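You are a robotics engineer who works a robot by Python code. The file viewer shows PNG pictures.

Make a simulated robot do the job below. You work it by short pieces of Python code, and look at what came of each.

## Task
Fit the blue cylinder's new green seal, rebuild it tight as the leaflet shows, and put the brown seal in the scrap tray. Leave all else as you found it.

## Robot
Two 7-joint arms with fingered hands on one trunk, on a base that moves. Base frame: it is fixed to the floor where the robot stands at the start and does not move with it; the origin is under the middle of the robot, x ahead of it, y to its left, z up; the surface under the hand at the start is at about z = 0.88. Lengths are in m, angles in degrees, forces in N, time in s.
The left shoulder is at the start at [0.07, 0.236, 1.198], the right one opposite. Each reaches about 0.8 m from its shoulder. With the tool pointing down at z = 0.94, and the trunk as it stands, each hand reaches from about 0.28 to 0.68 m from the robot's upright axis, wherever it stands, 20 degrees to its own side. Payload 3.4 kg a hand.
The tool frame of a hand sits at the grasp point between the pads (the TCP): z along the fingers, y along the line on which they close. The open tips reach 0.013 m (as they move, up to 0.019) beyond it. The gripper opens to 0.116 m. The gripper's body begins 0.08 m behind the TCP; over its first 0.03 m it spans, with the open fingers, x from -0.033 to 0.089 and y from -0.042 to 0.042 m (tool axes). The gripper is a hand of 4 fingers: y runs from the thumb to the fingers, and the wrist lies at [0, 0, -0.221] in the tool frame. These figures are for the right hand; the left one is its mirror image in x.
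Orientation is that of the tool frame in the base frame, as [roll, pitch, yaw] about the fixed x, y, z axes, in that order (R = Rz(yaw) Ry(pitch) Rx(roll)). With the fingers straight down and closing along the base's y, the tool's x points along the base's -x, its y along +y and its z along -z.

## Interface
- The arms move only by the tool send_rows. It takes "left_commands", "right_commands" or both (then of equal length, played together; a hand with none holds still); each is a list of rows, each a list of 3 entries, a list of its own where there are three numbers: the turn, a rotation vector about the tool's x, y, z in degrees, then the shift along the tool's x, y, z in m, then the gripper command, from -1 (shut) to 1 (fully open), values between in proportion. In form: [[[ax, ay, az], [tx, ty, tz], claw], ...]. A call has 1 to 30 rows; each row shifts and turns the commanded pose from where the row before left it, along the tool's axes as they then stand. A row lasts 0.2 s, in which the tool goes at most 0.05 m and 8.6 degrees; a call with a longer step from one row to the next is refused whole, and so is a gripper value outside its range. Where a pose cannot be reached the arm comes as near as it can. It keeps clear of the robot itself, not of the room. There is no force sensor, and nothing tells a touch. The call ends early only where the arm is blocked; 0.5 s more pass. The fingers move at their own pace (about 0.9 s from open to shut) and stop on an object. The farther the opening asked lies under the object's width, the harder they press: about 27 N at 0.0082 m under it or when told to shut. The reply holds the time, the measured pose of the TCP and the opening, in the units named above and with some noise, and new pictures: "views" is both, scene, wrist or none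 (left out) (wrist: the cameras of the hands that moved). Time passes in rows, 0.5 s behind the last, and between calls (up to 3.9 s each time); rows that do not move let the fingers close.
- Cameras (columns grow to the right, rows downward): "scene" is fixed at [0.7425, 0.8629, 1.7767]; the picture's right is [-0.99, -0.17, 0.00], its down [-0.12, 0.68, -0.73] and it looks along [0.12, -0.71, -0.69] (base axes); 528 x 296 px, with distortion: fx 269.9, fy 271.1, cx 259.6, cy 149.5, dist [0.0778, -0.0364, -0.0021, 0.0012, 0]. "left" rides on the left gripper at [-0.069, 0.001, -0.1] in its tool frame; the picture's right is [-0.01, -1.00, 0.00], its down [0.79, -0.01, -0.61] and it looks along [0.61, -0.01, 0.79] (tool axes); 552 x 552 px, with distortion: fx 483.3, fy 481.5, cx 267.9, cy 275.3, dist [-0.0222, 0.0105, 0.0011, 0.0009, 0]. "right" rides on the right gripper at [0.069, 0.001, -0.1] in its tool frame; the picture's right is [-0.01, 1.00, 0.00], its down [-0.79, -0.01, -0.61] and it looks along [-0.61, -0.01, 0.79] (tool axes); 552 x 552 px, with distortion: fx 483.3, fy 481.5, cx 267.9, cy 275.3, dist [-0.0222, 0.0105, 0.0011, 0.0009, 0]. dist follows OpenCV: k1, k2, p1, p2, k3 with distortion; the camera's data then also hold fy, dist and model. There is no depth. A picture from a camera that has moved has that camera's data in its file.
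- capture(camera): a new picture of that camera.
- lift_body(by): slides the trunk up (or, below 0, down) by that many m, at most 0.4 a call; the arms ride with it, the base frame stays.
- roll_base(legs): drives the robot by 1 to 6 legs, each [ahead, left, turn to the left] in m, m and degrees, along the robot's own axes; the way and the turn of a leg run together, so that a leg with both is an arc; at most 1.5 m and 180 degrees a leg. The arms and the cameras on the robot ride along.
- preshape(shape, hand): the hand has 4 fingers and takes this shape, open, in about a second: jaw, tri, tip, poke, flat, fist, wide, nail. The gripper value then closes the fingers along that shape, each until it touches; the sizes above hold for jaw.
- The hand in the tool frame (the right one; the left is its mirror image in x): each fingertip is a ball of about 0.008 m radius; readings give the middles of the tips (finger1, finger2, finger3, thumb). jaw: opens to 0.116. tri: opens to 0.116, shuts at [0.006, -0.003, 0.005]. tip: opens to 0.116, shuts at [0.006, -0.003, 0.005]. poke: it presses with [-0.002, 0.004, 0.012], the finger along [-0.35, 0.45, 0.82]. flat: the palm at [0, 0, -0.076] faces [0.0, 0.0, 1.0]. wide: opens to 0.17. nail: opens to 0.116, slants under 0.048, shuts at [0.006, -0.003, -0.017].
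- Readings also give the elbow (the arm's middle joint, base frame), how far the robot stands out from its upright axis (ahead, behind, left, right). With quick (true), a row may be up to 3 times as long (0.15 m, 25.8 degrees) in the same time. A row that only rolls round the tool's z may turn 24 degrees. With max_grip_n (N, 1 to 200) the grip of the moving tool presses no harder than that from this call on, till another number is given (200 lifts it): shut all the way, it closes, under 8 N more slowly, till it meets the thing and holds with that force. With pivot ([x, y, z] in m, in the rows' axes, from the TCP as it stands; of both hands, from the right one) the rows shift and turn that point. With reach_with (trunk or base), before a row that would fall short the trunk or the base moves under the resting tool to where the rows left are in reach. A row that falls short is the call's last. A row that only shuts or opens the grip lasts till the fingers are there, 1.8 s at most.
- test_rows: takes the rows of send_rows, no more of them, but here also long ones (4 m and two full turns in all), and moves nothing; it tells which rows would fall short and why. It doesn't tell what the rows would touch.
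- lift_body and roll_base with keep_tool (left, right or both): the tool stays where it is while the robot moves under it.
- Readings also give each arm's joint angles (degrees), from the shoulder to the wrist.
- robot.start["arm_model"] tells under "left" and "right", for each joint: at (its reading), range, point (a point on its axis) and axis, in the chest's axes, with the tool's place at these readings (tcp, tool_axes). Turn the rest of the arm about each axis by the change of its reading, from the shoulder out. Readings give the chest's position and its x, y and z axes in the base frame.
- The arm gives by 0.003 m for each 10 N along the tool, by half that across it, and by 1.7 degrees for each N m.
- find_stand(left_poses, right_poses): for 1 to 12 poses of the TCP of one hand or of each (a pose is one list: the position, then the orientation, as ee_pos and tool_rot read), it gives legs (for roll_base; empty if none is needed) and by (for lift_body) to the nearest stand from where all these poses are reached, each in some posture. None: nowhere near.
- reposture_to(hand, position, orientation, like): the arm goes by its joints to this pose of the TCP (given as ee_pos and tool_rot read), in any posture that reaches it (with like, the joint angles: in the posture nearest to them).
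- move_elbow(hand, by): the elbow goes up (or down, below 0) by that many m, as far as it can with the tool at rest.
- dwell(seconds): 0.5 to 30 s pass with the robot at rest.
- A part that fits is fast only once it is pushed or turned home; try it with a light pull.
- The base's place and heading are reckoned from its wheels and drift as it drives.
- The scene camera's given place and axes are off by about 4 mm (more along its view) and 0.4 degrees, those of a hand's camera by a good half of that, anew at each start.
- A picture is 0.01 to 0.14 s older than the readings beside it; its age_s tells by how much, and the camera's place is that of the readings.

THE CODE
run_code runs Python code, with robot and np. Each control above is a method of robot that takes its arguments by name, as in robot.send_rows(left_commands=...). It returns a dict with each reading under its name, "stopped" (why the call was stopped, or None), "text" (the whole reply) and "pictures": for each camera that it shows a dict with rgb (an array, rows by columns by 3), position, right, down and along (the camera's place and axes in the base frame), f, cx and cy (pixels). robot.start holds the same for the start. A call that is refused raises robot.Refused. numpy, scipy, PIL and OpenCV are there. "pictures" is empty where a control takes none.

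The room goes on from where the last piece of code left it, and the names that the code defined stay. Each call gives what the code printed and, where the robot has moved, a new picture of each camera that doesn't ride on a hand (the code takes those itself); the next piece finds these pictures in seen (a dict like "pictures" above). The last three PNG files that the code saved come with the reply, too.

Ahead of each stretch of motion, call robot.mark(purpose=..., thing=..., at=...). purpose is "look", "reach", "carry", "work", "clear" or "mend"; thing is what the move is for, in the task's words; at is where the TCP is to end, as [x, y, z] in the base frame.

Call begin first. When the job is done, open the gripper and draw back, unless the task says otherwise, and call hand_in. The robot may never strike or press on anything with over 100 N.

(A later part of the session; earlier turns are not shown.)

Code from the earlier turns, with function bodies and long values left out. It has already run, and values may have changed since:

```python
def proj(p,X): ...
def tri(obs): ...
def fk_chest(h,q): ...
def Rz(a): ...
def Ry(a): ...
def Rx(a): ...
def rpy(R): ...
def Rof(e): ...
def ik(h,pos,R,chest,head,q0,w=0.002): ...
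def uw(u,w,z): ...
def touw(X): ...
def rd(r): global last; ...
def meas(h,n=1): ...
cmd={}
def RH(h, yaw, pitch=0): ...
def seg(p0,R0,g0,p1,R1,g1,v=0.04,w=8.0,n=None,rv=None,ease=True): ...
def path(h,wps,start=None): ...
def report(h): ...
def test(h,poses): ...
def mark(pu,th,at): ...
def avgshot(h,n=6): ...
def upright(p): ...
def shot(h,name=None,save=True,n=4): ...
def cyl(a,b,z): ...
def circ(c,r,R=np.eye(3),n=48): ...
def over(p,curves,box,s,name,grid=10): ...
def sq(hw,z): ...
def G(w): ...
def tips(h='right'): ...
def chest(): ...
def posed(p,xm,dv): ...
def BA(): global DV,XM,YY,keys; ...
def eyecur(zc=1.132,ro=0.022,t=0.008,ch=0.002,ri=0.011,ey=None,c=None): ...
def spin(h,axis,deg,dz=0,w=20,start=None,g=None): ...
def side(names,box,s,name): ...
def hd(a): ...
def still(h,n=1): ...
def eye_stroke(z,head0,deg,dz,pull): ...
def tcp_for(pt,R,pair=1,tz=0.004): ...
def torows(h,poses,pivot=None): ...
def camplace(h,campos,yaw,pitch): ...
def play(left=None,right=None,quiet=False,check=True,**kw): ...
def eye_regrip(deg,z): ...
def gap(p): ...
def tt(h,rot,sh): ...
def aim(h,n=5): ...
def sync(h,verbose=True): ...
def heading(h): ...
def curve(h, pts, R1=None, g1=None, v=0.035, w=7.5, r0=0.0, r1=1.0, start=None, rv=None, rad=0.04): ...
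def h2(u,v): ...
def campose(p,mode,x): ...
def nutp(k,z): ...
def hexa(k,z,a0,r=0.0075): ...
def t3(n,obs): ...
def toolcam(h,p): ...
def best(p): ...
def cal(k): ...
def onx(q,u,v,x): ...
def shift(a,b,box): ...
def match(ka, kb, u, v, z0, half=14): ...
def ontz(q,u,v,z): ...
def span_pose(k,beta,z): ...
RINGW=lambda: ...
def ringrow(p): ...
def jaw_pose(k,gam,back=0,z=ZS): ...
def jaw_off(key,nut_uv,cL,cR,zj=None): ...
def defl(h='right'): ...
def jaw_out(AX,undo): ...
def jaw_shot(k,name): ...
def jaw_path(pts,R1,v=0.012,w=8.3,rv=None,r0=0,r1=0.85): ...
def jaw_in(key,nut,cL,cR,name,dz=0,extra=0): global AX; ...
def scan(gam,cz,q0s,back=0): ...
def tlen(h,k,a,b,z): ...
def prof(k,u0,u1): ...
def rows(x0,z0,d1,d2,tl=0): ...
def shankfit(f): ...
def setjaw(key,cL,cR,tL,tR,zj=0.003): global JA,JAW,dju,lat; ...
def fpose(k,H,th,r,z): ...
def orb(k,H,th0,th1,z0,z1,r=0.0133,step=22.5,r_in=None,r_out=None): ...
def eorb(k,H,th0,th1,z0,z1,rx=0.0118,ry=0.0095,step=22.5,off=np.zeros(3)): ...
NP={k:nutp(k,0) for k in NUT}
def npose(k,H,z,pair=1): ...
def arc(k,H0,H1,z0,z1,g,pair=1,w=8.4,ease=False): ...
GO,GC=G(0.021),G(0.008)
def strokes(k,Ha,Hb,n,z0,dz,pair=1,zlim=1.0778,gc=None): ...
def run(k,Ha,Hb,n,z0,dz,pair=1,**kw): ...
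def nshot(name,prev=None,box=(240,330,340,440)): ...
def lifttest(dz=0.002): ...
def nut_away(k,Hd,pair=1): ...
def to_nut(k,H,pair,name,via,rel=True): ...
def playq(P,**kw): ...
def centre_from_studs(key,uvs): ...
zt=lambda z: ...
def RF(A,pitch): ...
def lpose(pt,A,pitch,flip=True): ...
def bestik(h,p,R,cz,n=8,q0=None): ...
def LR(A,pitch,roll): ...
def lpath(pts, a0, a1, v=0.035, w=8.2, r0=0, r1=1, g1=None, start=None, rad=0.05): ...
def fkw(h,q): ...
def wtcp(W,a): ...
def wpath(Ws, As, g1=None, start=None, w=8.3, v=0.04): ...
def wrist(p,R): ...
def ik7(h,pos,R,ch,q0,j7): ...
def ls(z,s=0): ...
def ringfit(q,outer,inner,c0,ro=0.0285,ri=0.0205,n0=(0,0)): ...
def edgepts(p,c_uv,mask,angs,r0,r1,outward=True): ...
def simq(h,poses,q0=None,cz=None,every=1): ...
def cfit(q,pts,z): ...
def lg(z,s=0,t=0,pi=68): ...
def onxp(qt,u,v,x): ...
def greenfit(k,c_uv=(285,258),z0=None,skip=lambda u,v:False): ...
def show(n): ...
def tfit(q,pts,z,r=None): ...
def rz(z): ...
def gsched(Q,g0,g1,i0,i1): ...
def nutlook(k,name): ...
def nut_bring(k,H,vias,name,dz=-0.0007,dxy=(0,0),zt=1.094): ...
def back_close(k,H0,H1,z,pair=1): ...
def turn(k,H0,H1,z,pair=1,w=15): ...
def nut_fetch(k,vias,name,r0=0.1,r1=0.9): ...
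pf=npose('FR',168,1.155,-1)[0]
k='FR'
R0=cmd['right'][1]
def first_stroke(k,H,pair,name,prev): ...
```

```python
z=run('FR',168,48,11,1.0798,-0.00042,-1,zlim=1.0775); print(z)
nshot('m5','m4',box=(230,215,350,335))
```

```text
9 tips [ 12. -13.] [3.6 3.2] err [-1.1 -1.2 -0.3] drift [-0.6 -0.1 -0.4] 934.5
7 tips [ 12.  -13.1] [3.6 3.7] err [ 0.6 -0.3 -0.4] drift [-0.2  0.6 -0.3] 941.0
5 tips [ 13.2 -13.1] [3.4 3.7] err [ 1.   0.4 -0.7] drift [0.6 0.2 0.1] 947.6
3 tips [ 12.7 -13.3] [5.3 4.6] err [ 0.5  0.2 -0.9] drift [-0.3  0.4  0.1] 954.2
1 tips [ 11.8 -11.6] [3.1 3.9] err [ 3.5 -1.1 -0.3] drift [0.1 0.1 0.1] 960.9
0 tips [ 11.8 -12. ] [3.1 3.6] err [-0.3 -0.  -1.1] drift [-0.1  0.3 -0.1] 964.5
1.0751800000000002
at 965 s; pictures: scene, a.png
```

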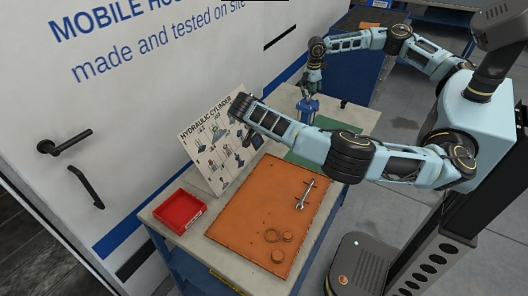

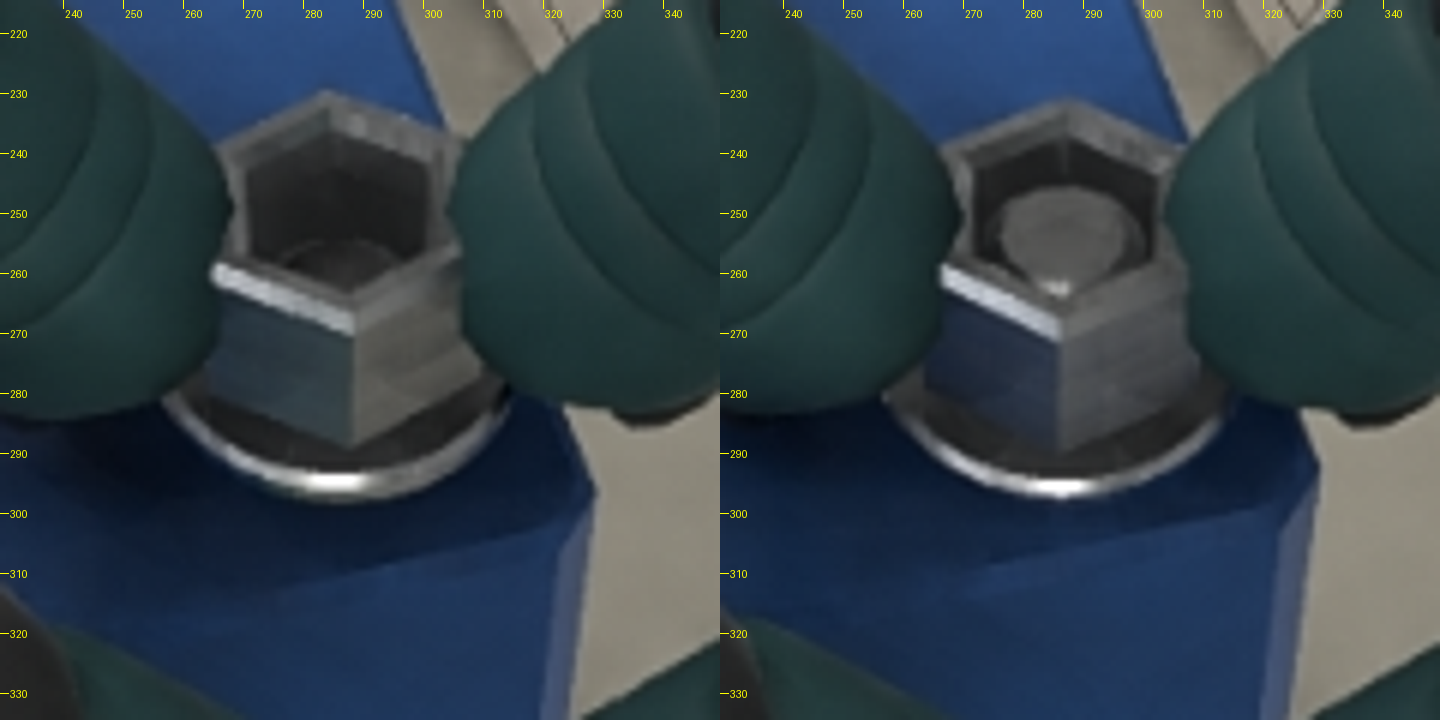

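```python
playq(back_close('FR',48,168,1.0772,-1)+turn('FR',168,123,1.0772,-1)); sync('right',False); defl(); nshot('m6','m5',box=(230,215,350,335))
```

```text
tool-frame err mm [-0.6 -0.  -0.7] deg [ 0.1 -0.1  0.2] tips y [4.0, 11.5, -12.0, -7.9] z [1.3, 3.7, 3.6, 0.8]
at 967 s; pictures: scene, a.png
```

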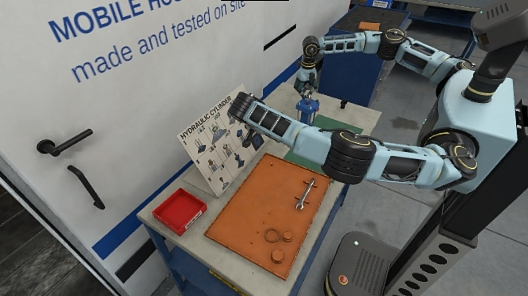

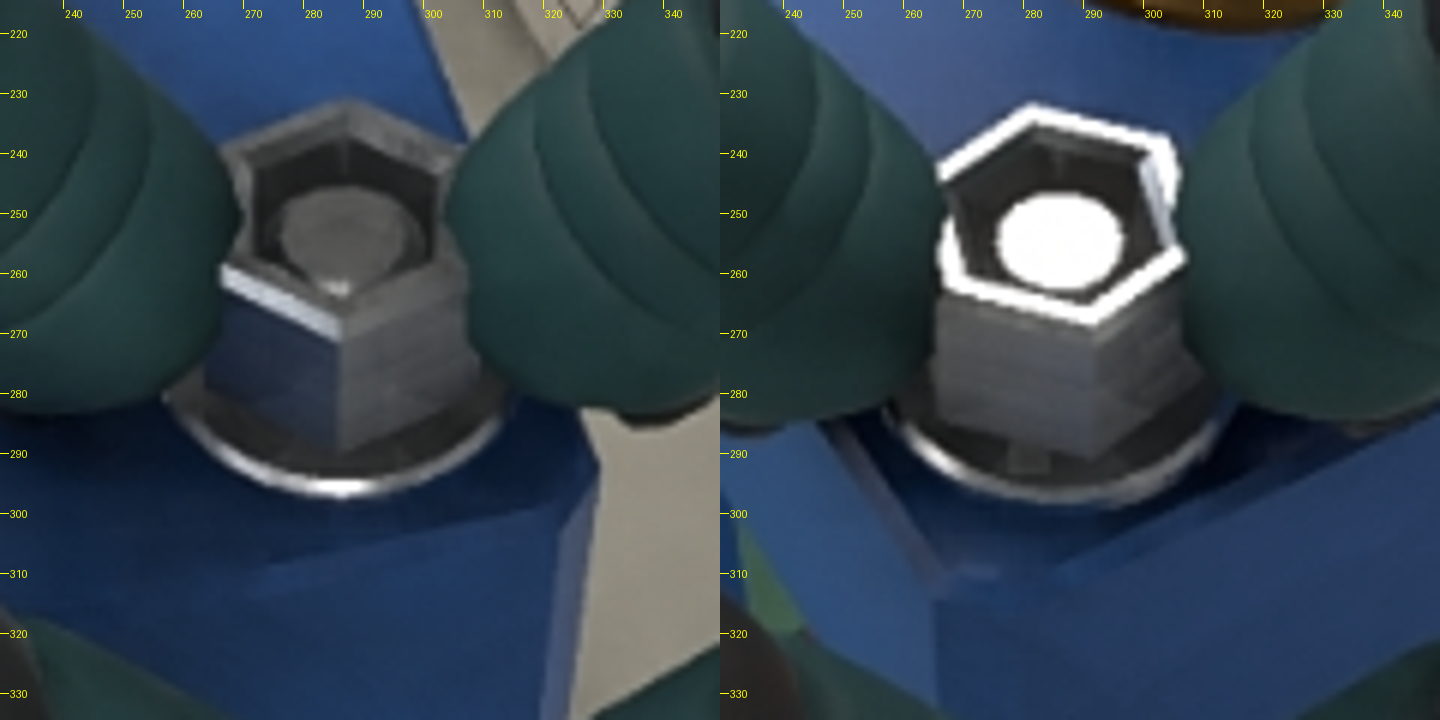

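```python
playq(turn('FR',123,108,1.0772,-1,w=8)); sync('right',False); defl(); nshot('m7','m6',box=(230,215,350,335))
```

```text
tool-frame err mm [-0.3 -1.5  0.6] deg [-0.2  0.1  0.1] tips y [4.0, 12.9, -12.0, -7.9] z [1.3, 4.6, 3.6, 0.8]
at 968 s; pictures: scene, a.png
```

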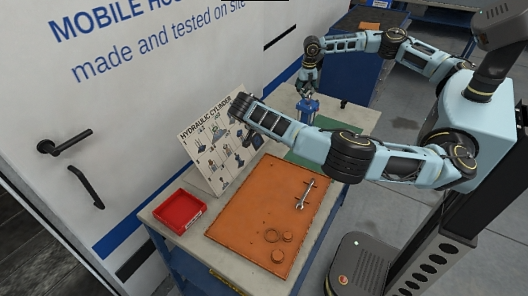

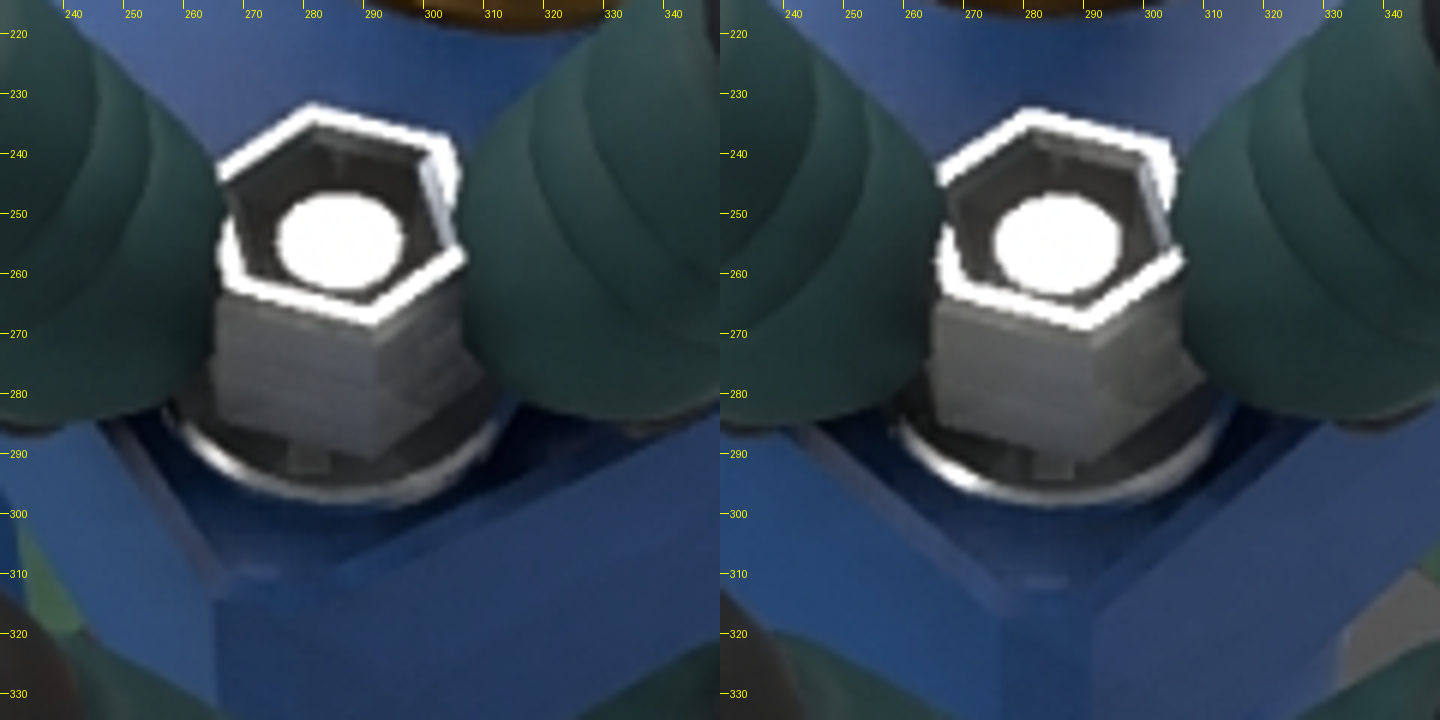

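```python
playq(turn('FR',108,58,1.0772,-1,w=13)); sync('right',False); defl(); nshot('m8','m7',box=(230,215,350,335))
```

```text
tool-frame err mm [ 0.4 -0.2 -0.9] deg [-0.   0.1 -0.1] tips y [4.3, 12.3, -12.0, -7.9] z [1.6, 3.1, 3.6, 0.8]
at 970 s; pictures: scene, a.png
```

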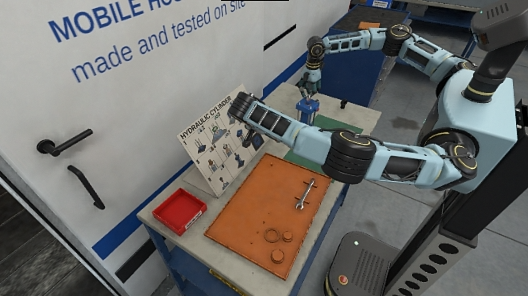

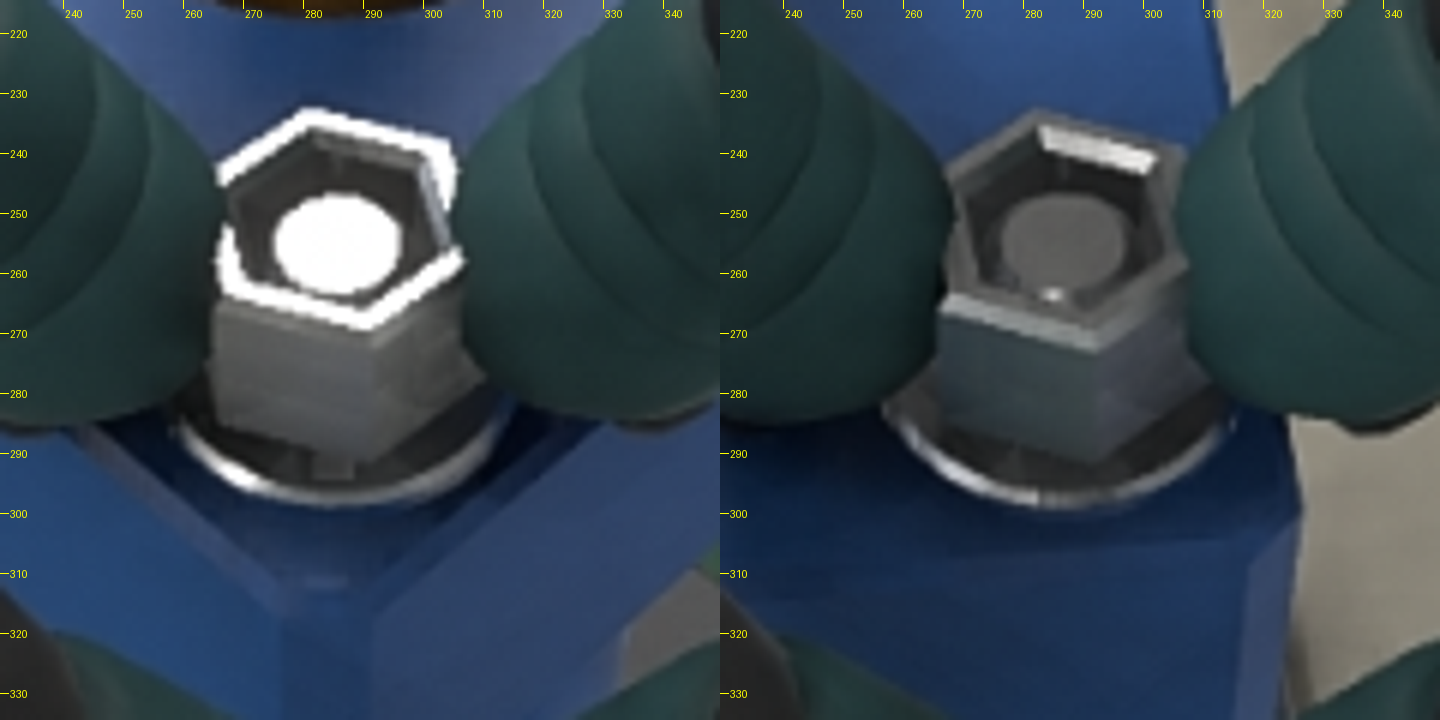

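```python
playq(turn('FR',58,48,1.0772,-1,w=8)+back_close('FR',48,168,1.0772,-1)+turn('FR',168,118,1.0772,-1,w=13)); sync('right',False); defl(); nshot('m9','m8',box=(230,215,350,335))
```

```text
tool-frame err mm [0.3 0.2 0.9] deg [-0.  -0.3 -0.1] tips y [4.3, 13.5, -12.2, -7.9] z [1.6, 3.7, 4.5, 0.8]
at 973 s; pictures: scene, a.png
```

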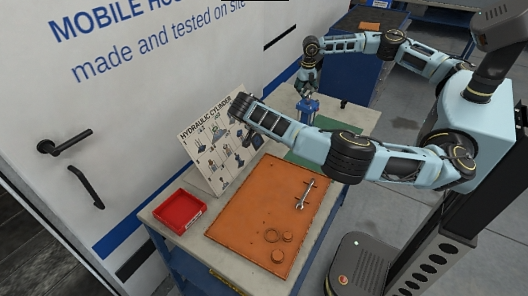

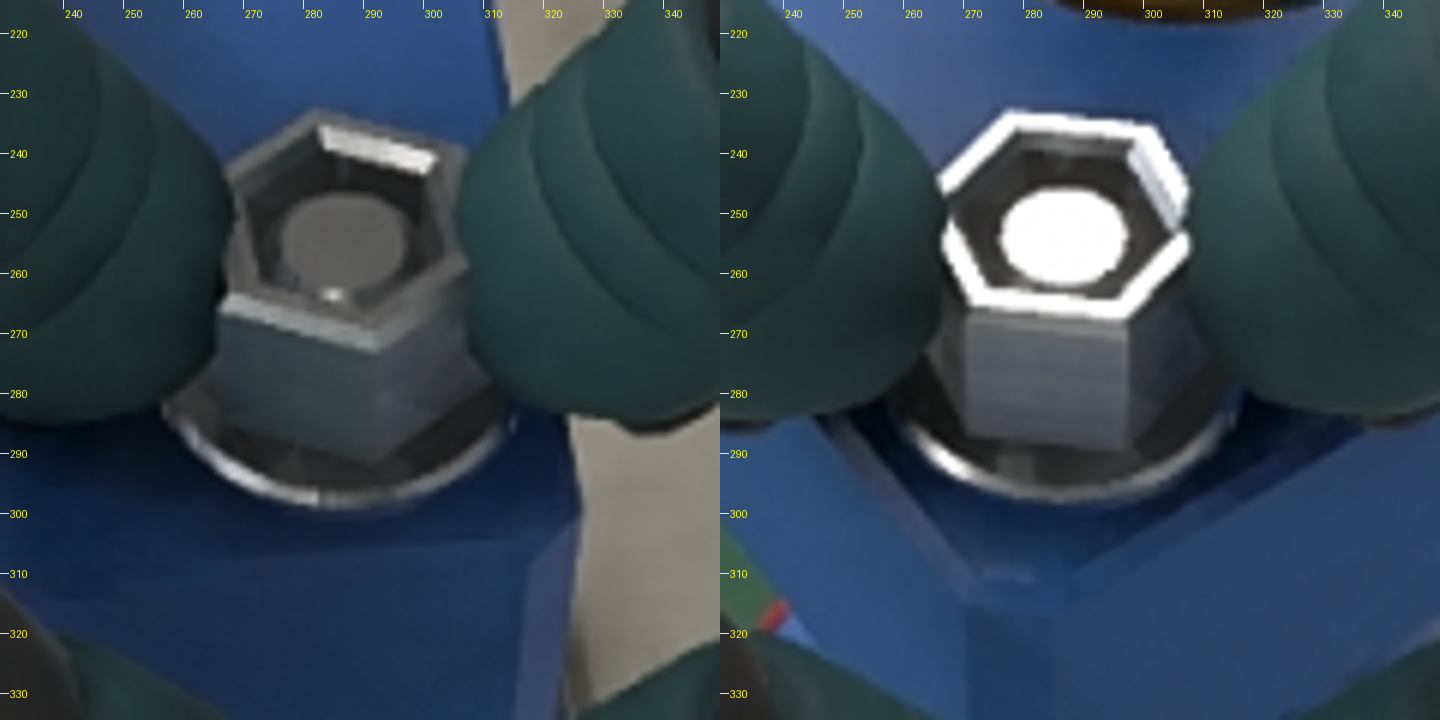

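```python
playq(turn('FR',118,108,1.0772,-1,w=5)); sync('right',False); defl(); nshot('m10','m9',box=(230,215,350,335))
```

```text
tool-frame err mm [1.4 0.2 0. ] deg [-0.3  0.1 -0.2] tips y [4.3, 13.5, -12.2, -7.9] z [1.6, 3.7, 4.5, 0.8]
at 974 s; pictures: scene, a.png
```

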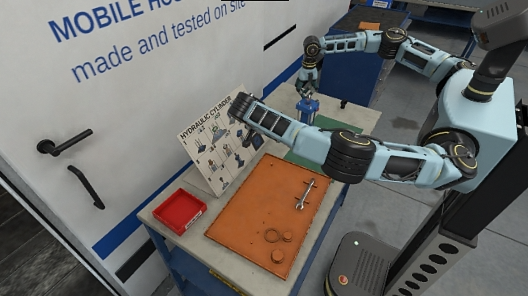

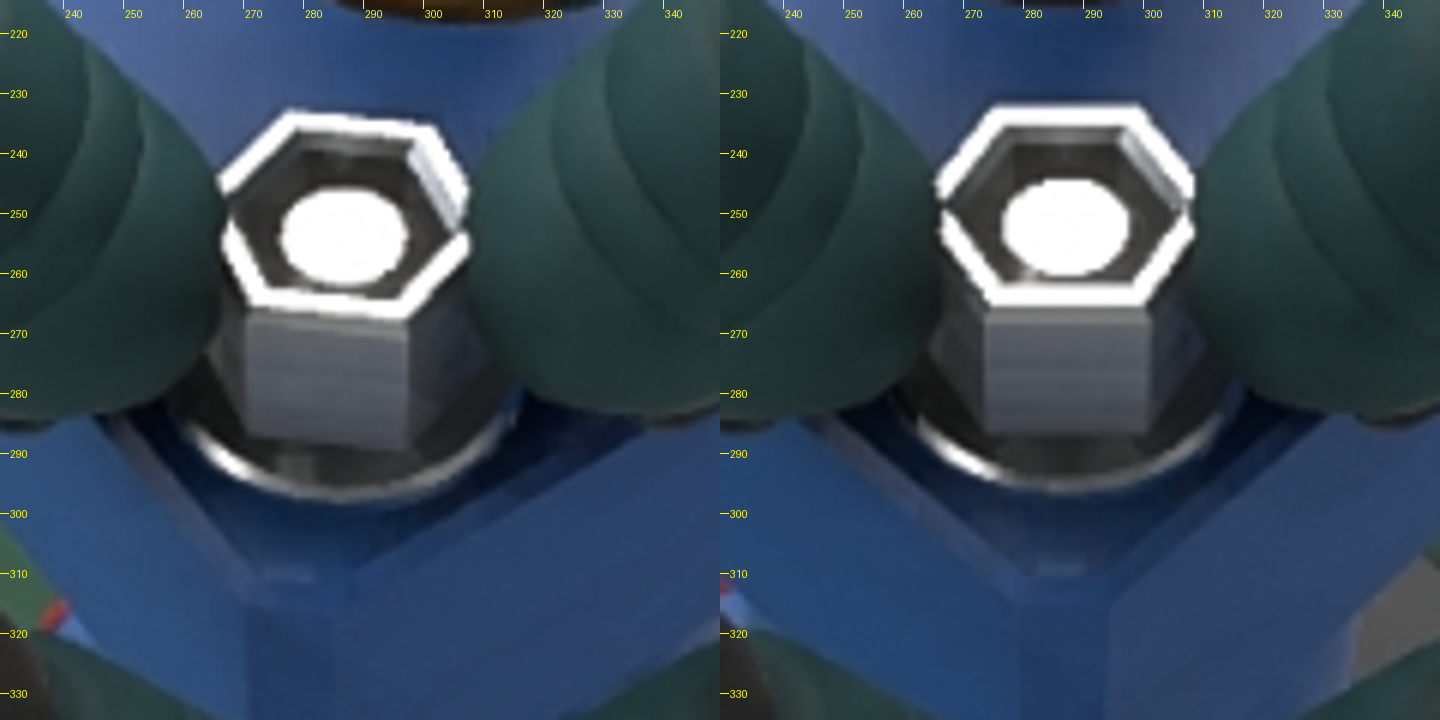

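```python
VERT={'NR':23,'FR':18}
p0,R0=cmd['right']; mark('clear','nut',p0+[0,0,0.06])
play(right=[(p0,R0,G(0.024))],quiet=True)
nut_fetch('NL',[p0+[0,0,0.085],np.array([0.63,-0.09,1.14])],'o1',r0=0.15)
```

```text
right pos [0.5702 0.0284 0.895 ] err mm [-0.4  0.1  1.8] deg [-0.  0.  0.] w 0.0254 q [91.7, 8.0, -121.5, 99.9, -94.1, 58.9, 61.8] t 979.4
  tool-frame err mm [-0.3  0.7 -2. ] deg [ 0. -0. -0.] tips y [21.7, 21.5, -20.4, -20.6] z [4.8, 4.3, 4.1, 5.1]
at 979 s; pictures: scene, a.png
```

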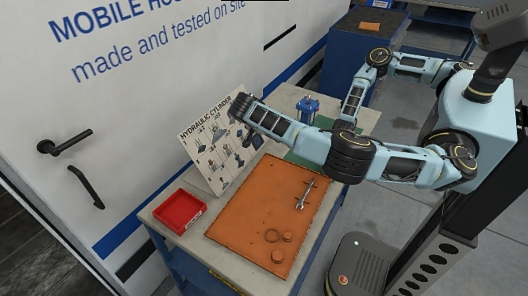

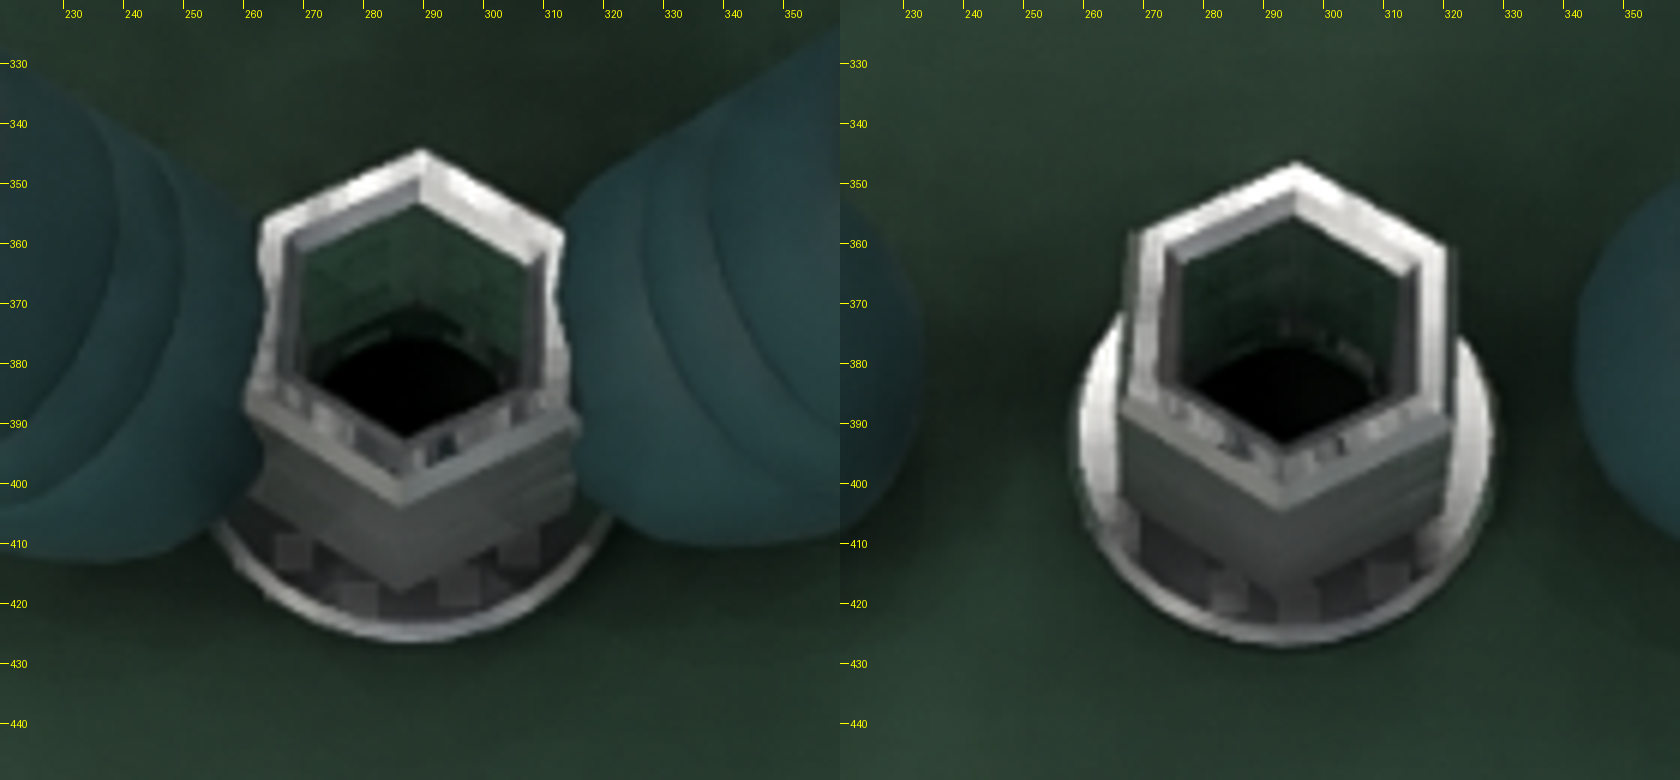

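```python
nut_bring('NL',168,[np.array([0.63,-0.08,1.10])],'o2',dz=-0.0005,dxy=(0,-0.0011))
```

```text
tips [ 11.7   6.2  -7.5 -12.7]
right pos [ 0.6721 -0.1606  1.0938] err mm [-1.  -0.3 -0.2] deg [-0.2  0.2  0. ] w 0.0111 q [105.5, 30.0, -105.7, 84.4, -76.0, 83.9, -47.0] t 984.1
  tool-frame err mm [-0.4  0.2  0. ] deg [-0.2 -0.2 -0. ] tips y [12.3, 6.2, -7.5, -12.5] z [4.0, 1.8, 1.0, 4.5]
at 984 s; pictures: scene, a.png, b.png
```

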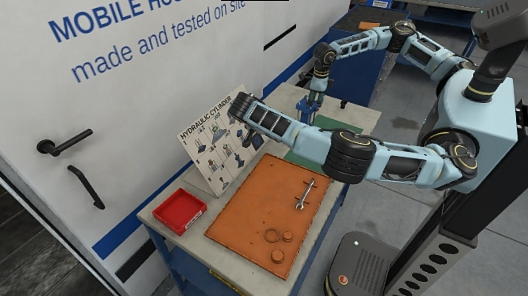

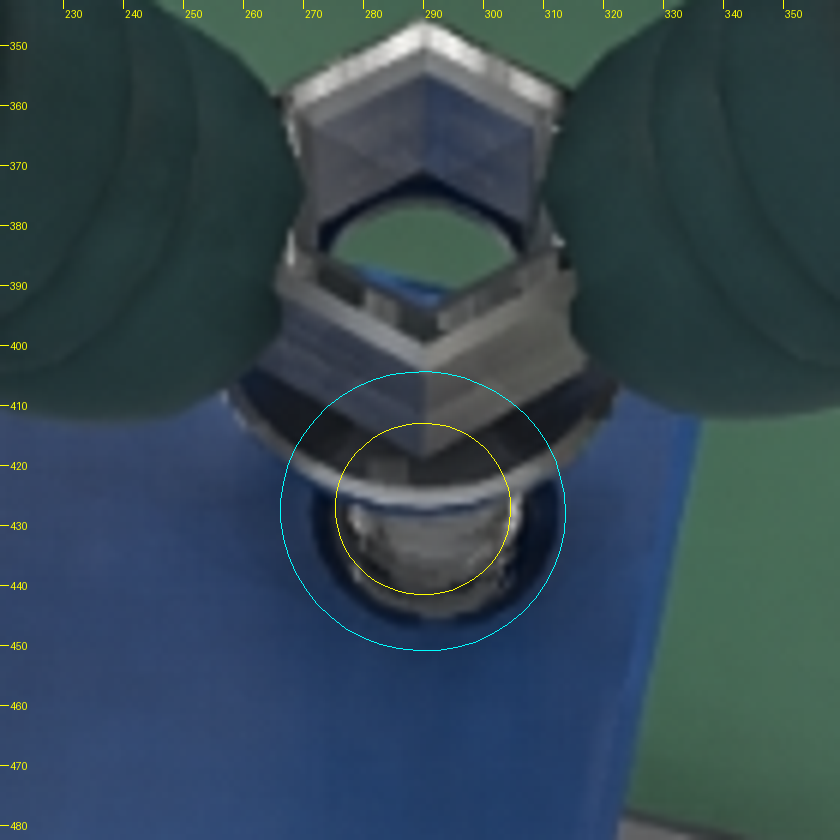

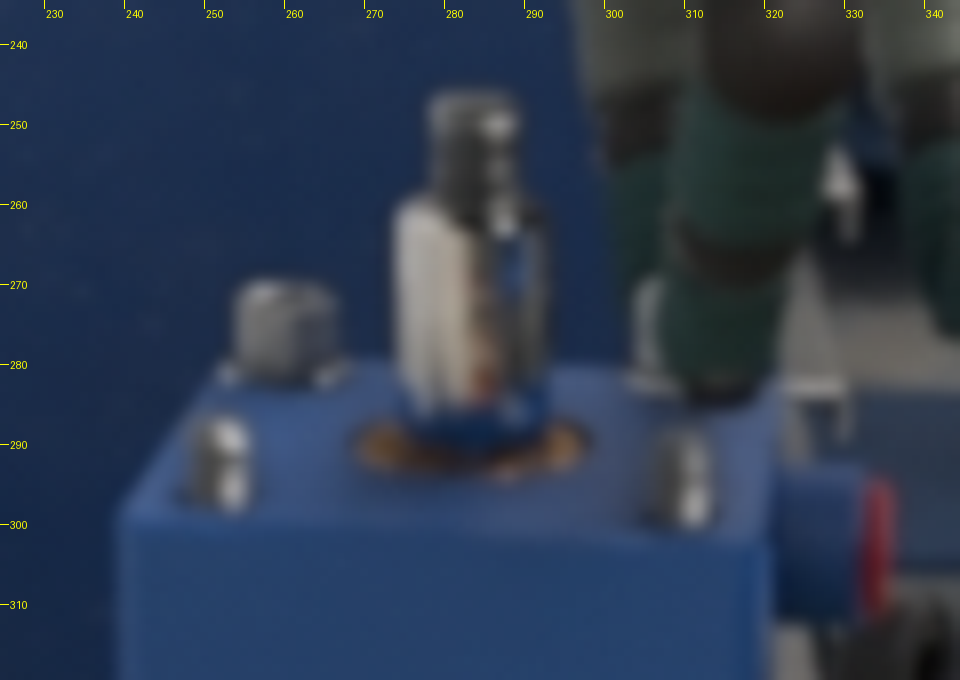

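```python
k='NL'; R0=cmd['right'][1]; NP[k]=NP[k]+R0@[0.0003,-0.0004,0]; NP[k][2]=0
mark('work','nut',npose(k,168,1.081)[0])
play(right=[(*npose(k,168,z),GC) for z in (1.092,1.089,1.086,1.083,1.081)]); defl()
nshot('o3','o2',box=(230,330,350,460))
if meas('right')[0][2]-cmd['right'][0][2]<0.0022: first_stroke('NL',168,1,'o4','o3')
```

```text
right pos [ 0.674  -0.1599  1.0821] err mm [0.6 0.  1.1] deg [-0.2  0.1  0. ] w 0.011 q [104.4, 29.9, -106.2, 84.5, -76.9, 82.6, -46.8] t 985.4
  tool-frame err mm [ 0.5 -0.1 -1.1] deg [-0.2 -0.1 -0. ] tips y [12.3, 6.2, -7.5, -12.5] z [4.0, 1.8, 1.0, 4.5]
  tool-frame err mm [0.3 1.5 2. ] deg [-0.   0.1  0. ] tips y [12.3, 6.2, -7.5, -12.5] z [4.0, 1.8, 1.0, 4.5]
at 988 s; pictures: scene, a.png
```

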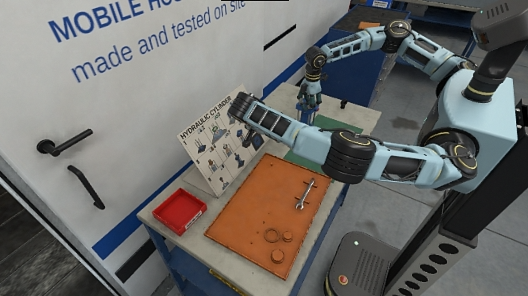

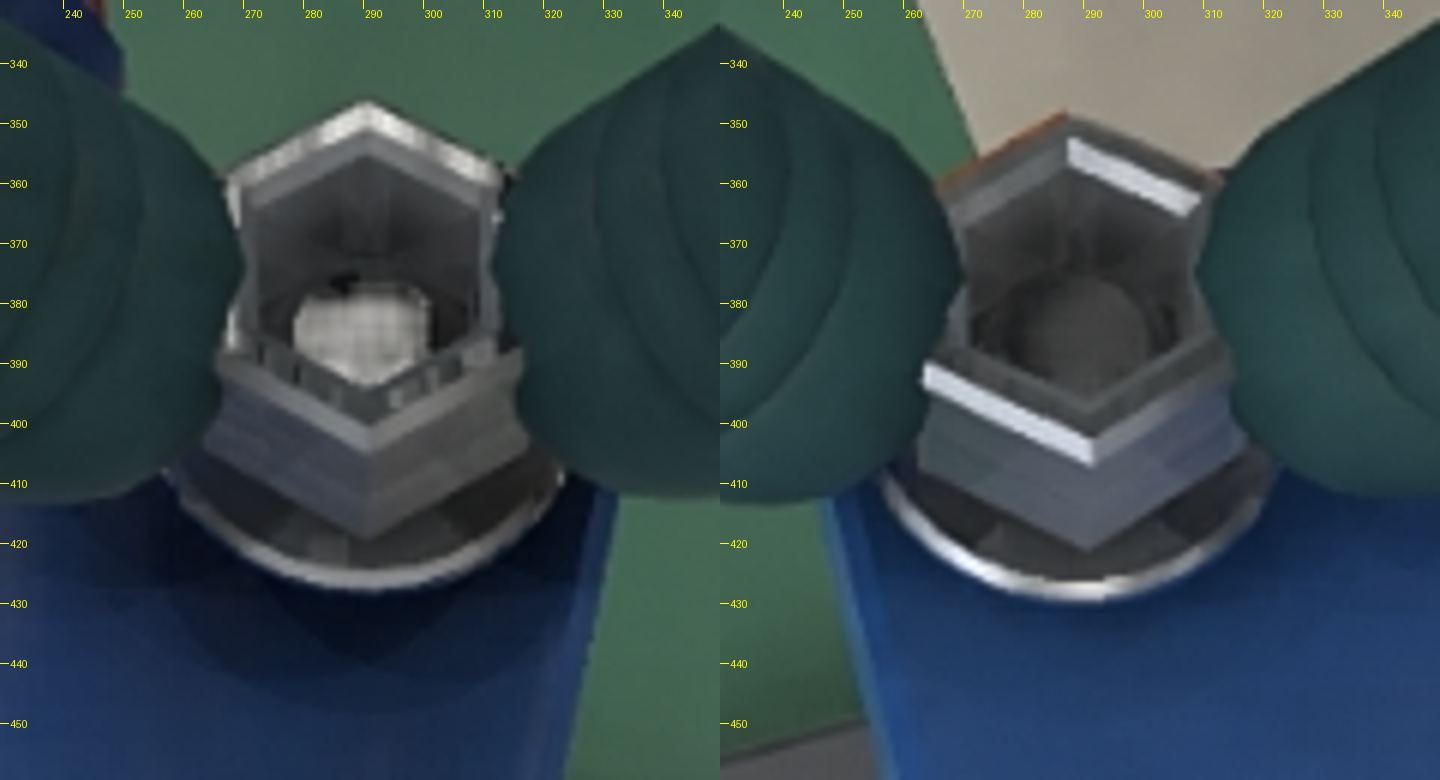

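```python
z=run('NL',168,48,11,1.0798,-0.00042,1,zlim=1.0773); nshot('o5','o4',box=(230,330,350,460))
```

```text
9 tips [ 12.3 -12. ] [4.  3.4] err [ 0.7  1.2 -1.1] drift [-0.1 -0.3 -0.4] 994.5
7 tips [ 12.3 -12.3] [4.  3.4] err [0.4 2.3 0.9] drift [ 0.1 -0.1  0.1] 1001.0
5 tips [ 13.  -12.7] [3.6 3.4] err [-0.4  0.  -0.3] drift [-0.2 -0.3 -0.4] 1007.5
3 tips [ 13.  -11.6] [3.6 4. ] err [ 0.  -0.1  0.1] drift [-0.1 -0.1  0.1] 1014.1
1 tips [ 13. -12.] [3.6 4.2] err [ 0.2 -0.1 -0.3] drift [ 0.  -0.3  0.3] 1020.7
0 tips [ 11.1 -11.3] [4.4 4.3] err [ 0.6  0.2 -0.2] drift [ 0.4 -0.1  0.1] 1024.3
at 1024 s; pictures: scene, a.png
```

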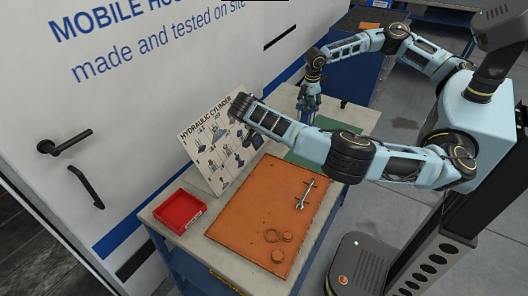

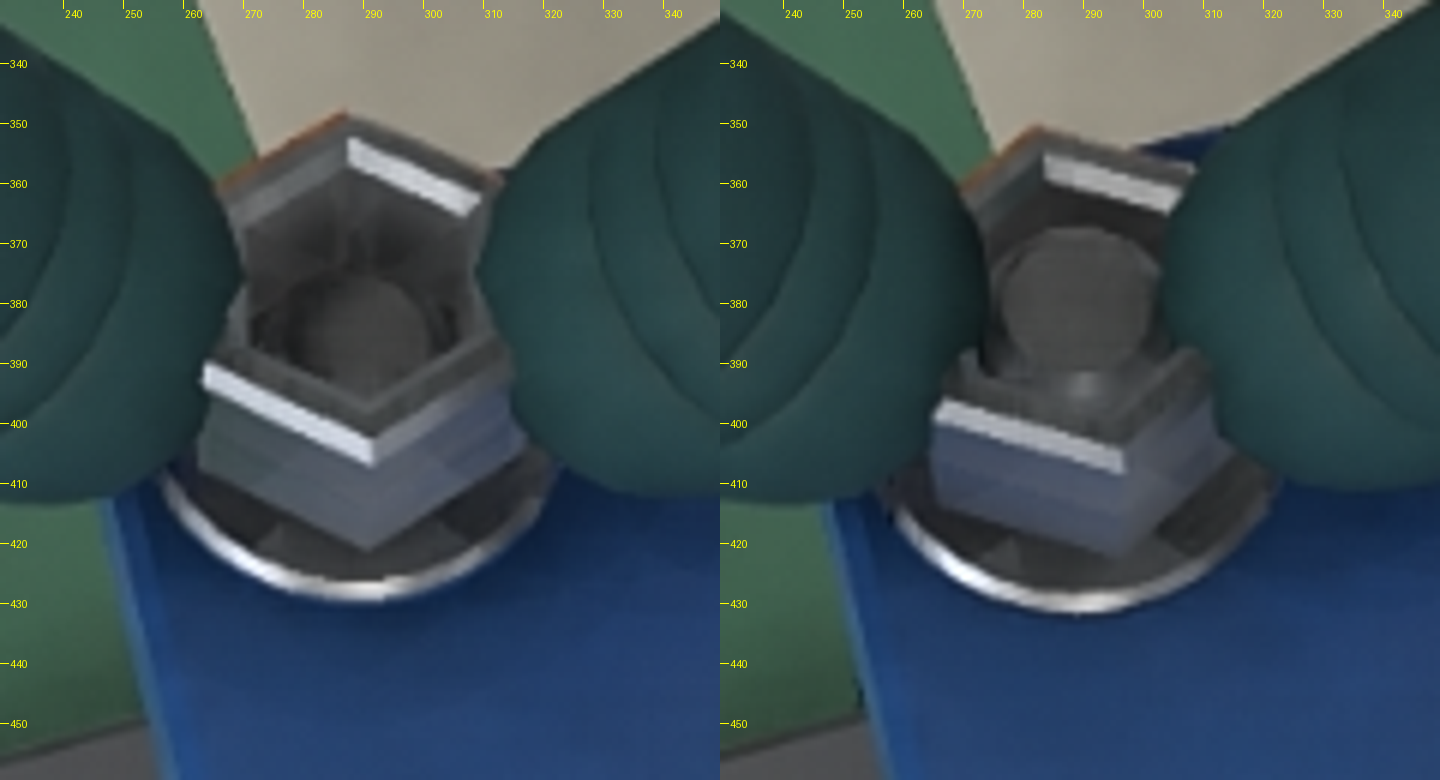

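```python
playq(back_close('NL',48,168,1.0766)+turn('NL',168,116,1.0766,w=13)); sync('right',False); defl(); nshot('o6','o5',box=(230,330,350,460))
```

```text
tool-frame err mm [ 0.5  0.4 -0.1] deg [-0.1  0.1  0. ] tips y [9.7, 6.1, -4.5, -10.2] z [3.6, 1.9, 2.1, 2.2]
at 1028 s; pictures: scene, a.png
```

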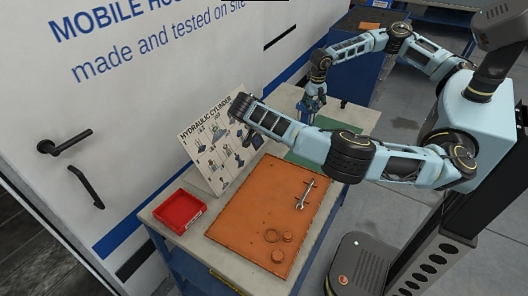

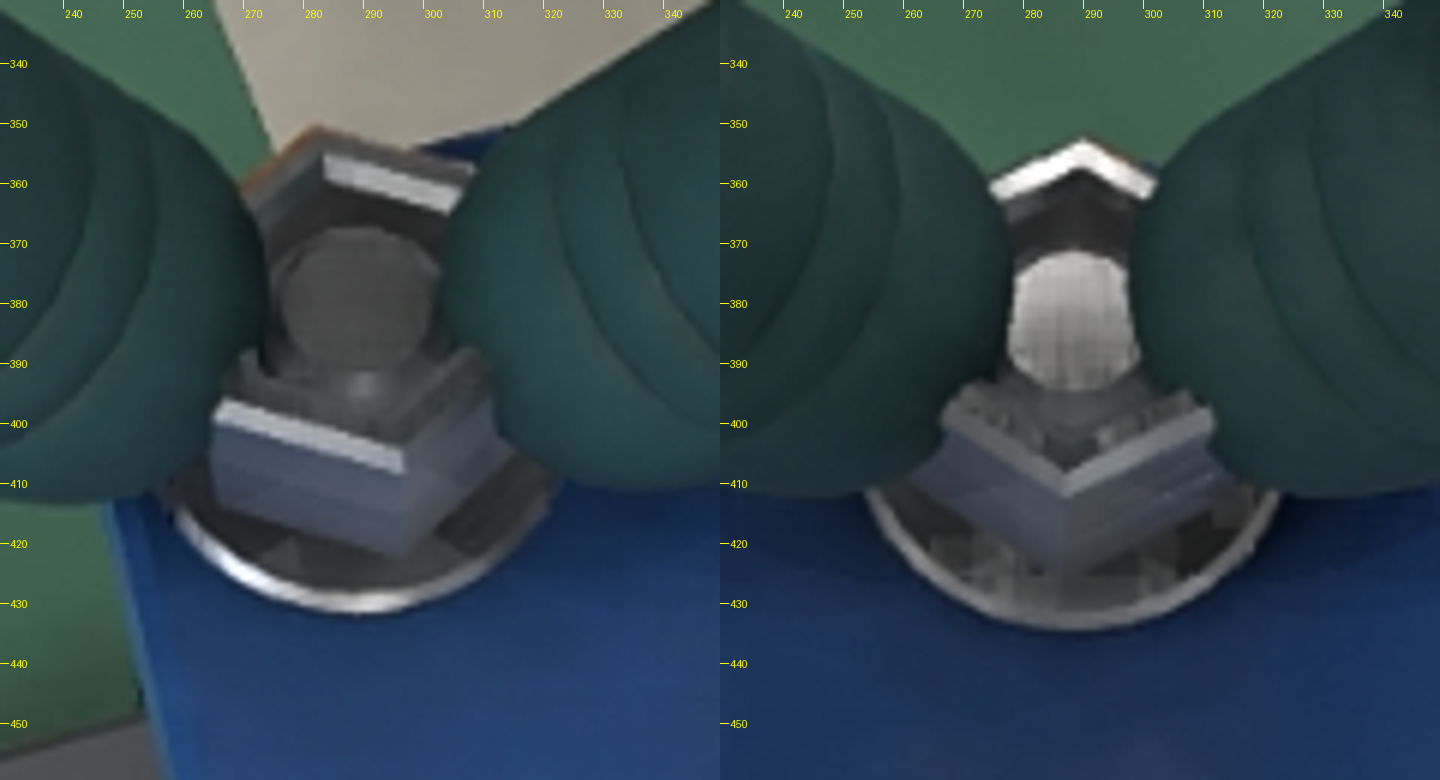

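```python
playq(turn('NL',116,88,1.0766,w=10)); sync('right',False); defl(); nshot('o7','o6',box=(230,330,350,460))
```

```text
tool-frame err mm [-0.6 -0.8 -0.9] deg [ 0.   0.2 -0.1] tips y [13.8, 10.8, -10.5, -11.6] z [4.8, 4.7, 4.2, 4.3]
at 1034 s; pictures: scene, a.png
```

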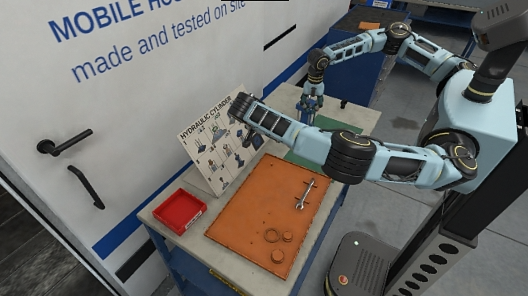

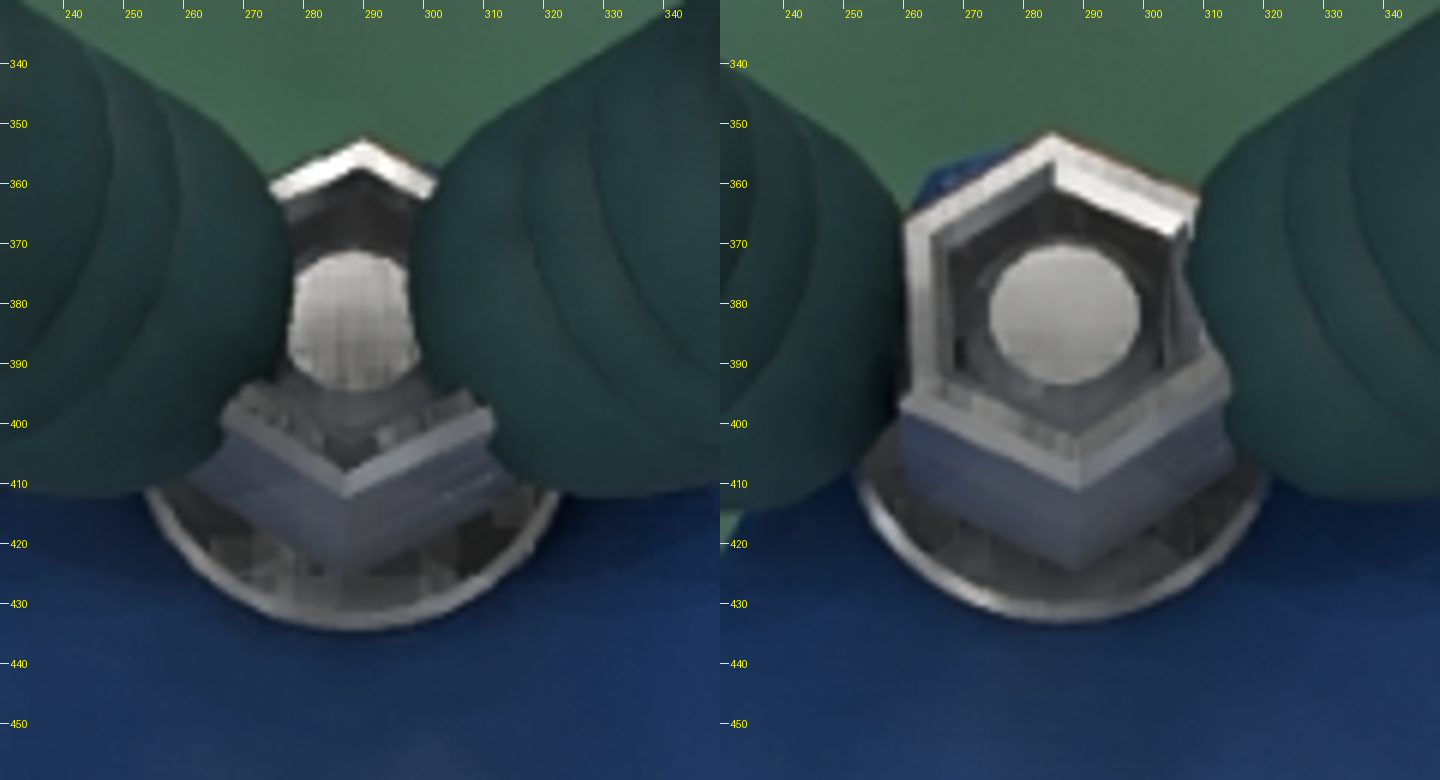

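```python
playq(back_close('NL',88,152,1.0768)+turn('NL',152,114,1.0768,w=13)); sync('right',False); defl(); nshot('o8','o7',box=(230,330,350,460))
```

```text
tool-frame err mm [ 0.2  0.  -0. ] deg [0.2 0.  0.1] tips y [8.1, 5.4, -5.1, -10.3] z [2.6, 1.9, 0.6, 3.0]
at 1037 s; pictures: scene, a.png
```

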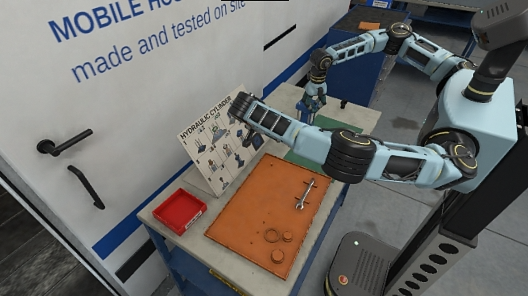

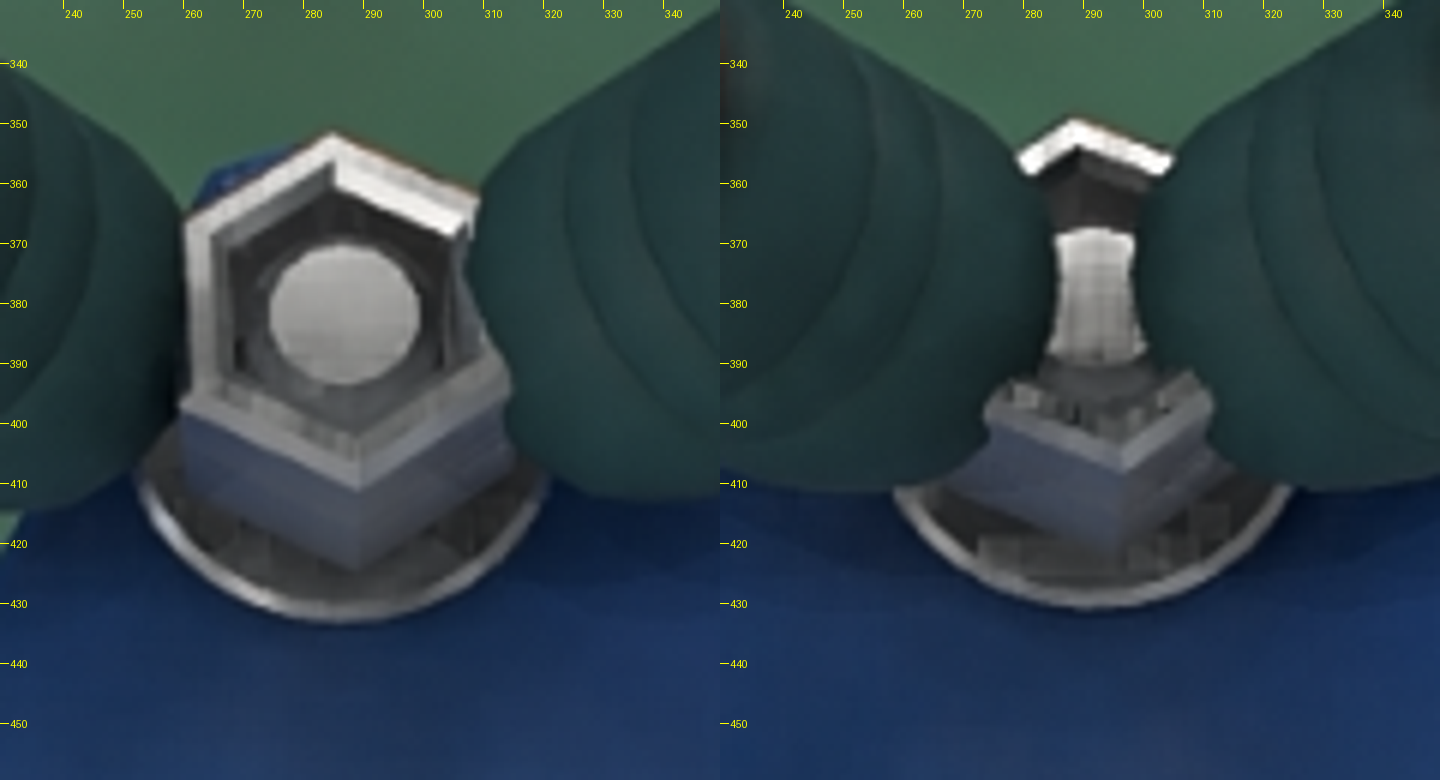

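```python
playq(turn('NL',114,52,1.0768,w=13)); sync('right',False); defl(); nshot('o9','o8',box=(230,330,350,460))
```

```text
tool-frame err mm [-2.8 -0.7 -1.1] deg [0.1 0.5 0.3] tips y [12.6, 11.2, -10.8, -12.2] z [5.2, 4.0, 3.8, 4.7]
at 1038 s; pictures: scene, a.png
```

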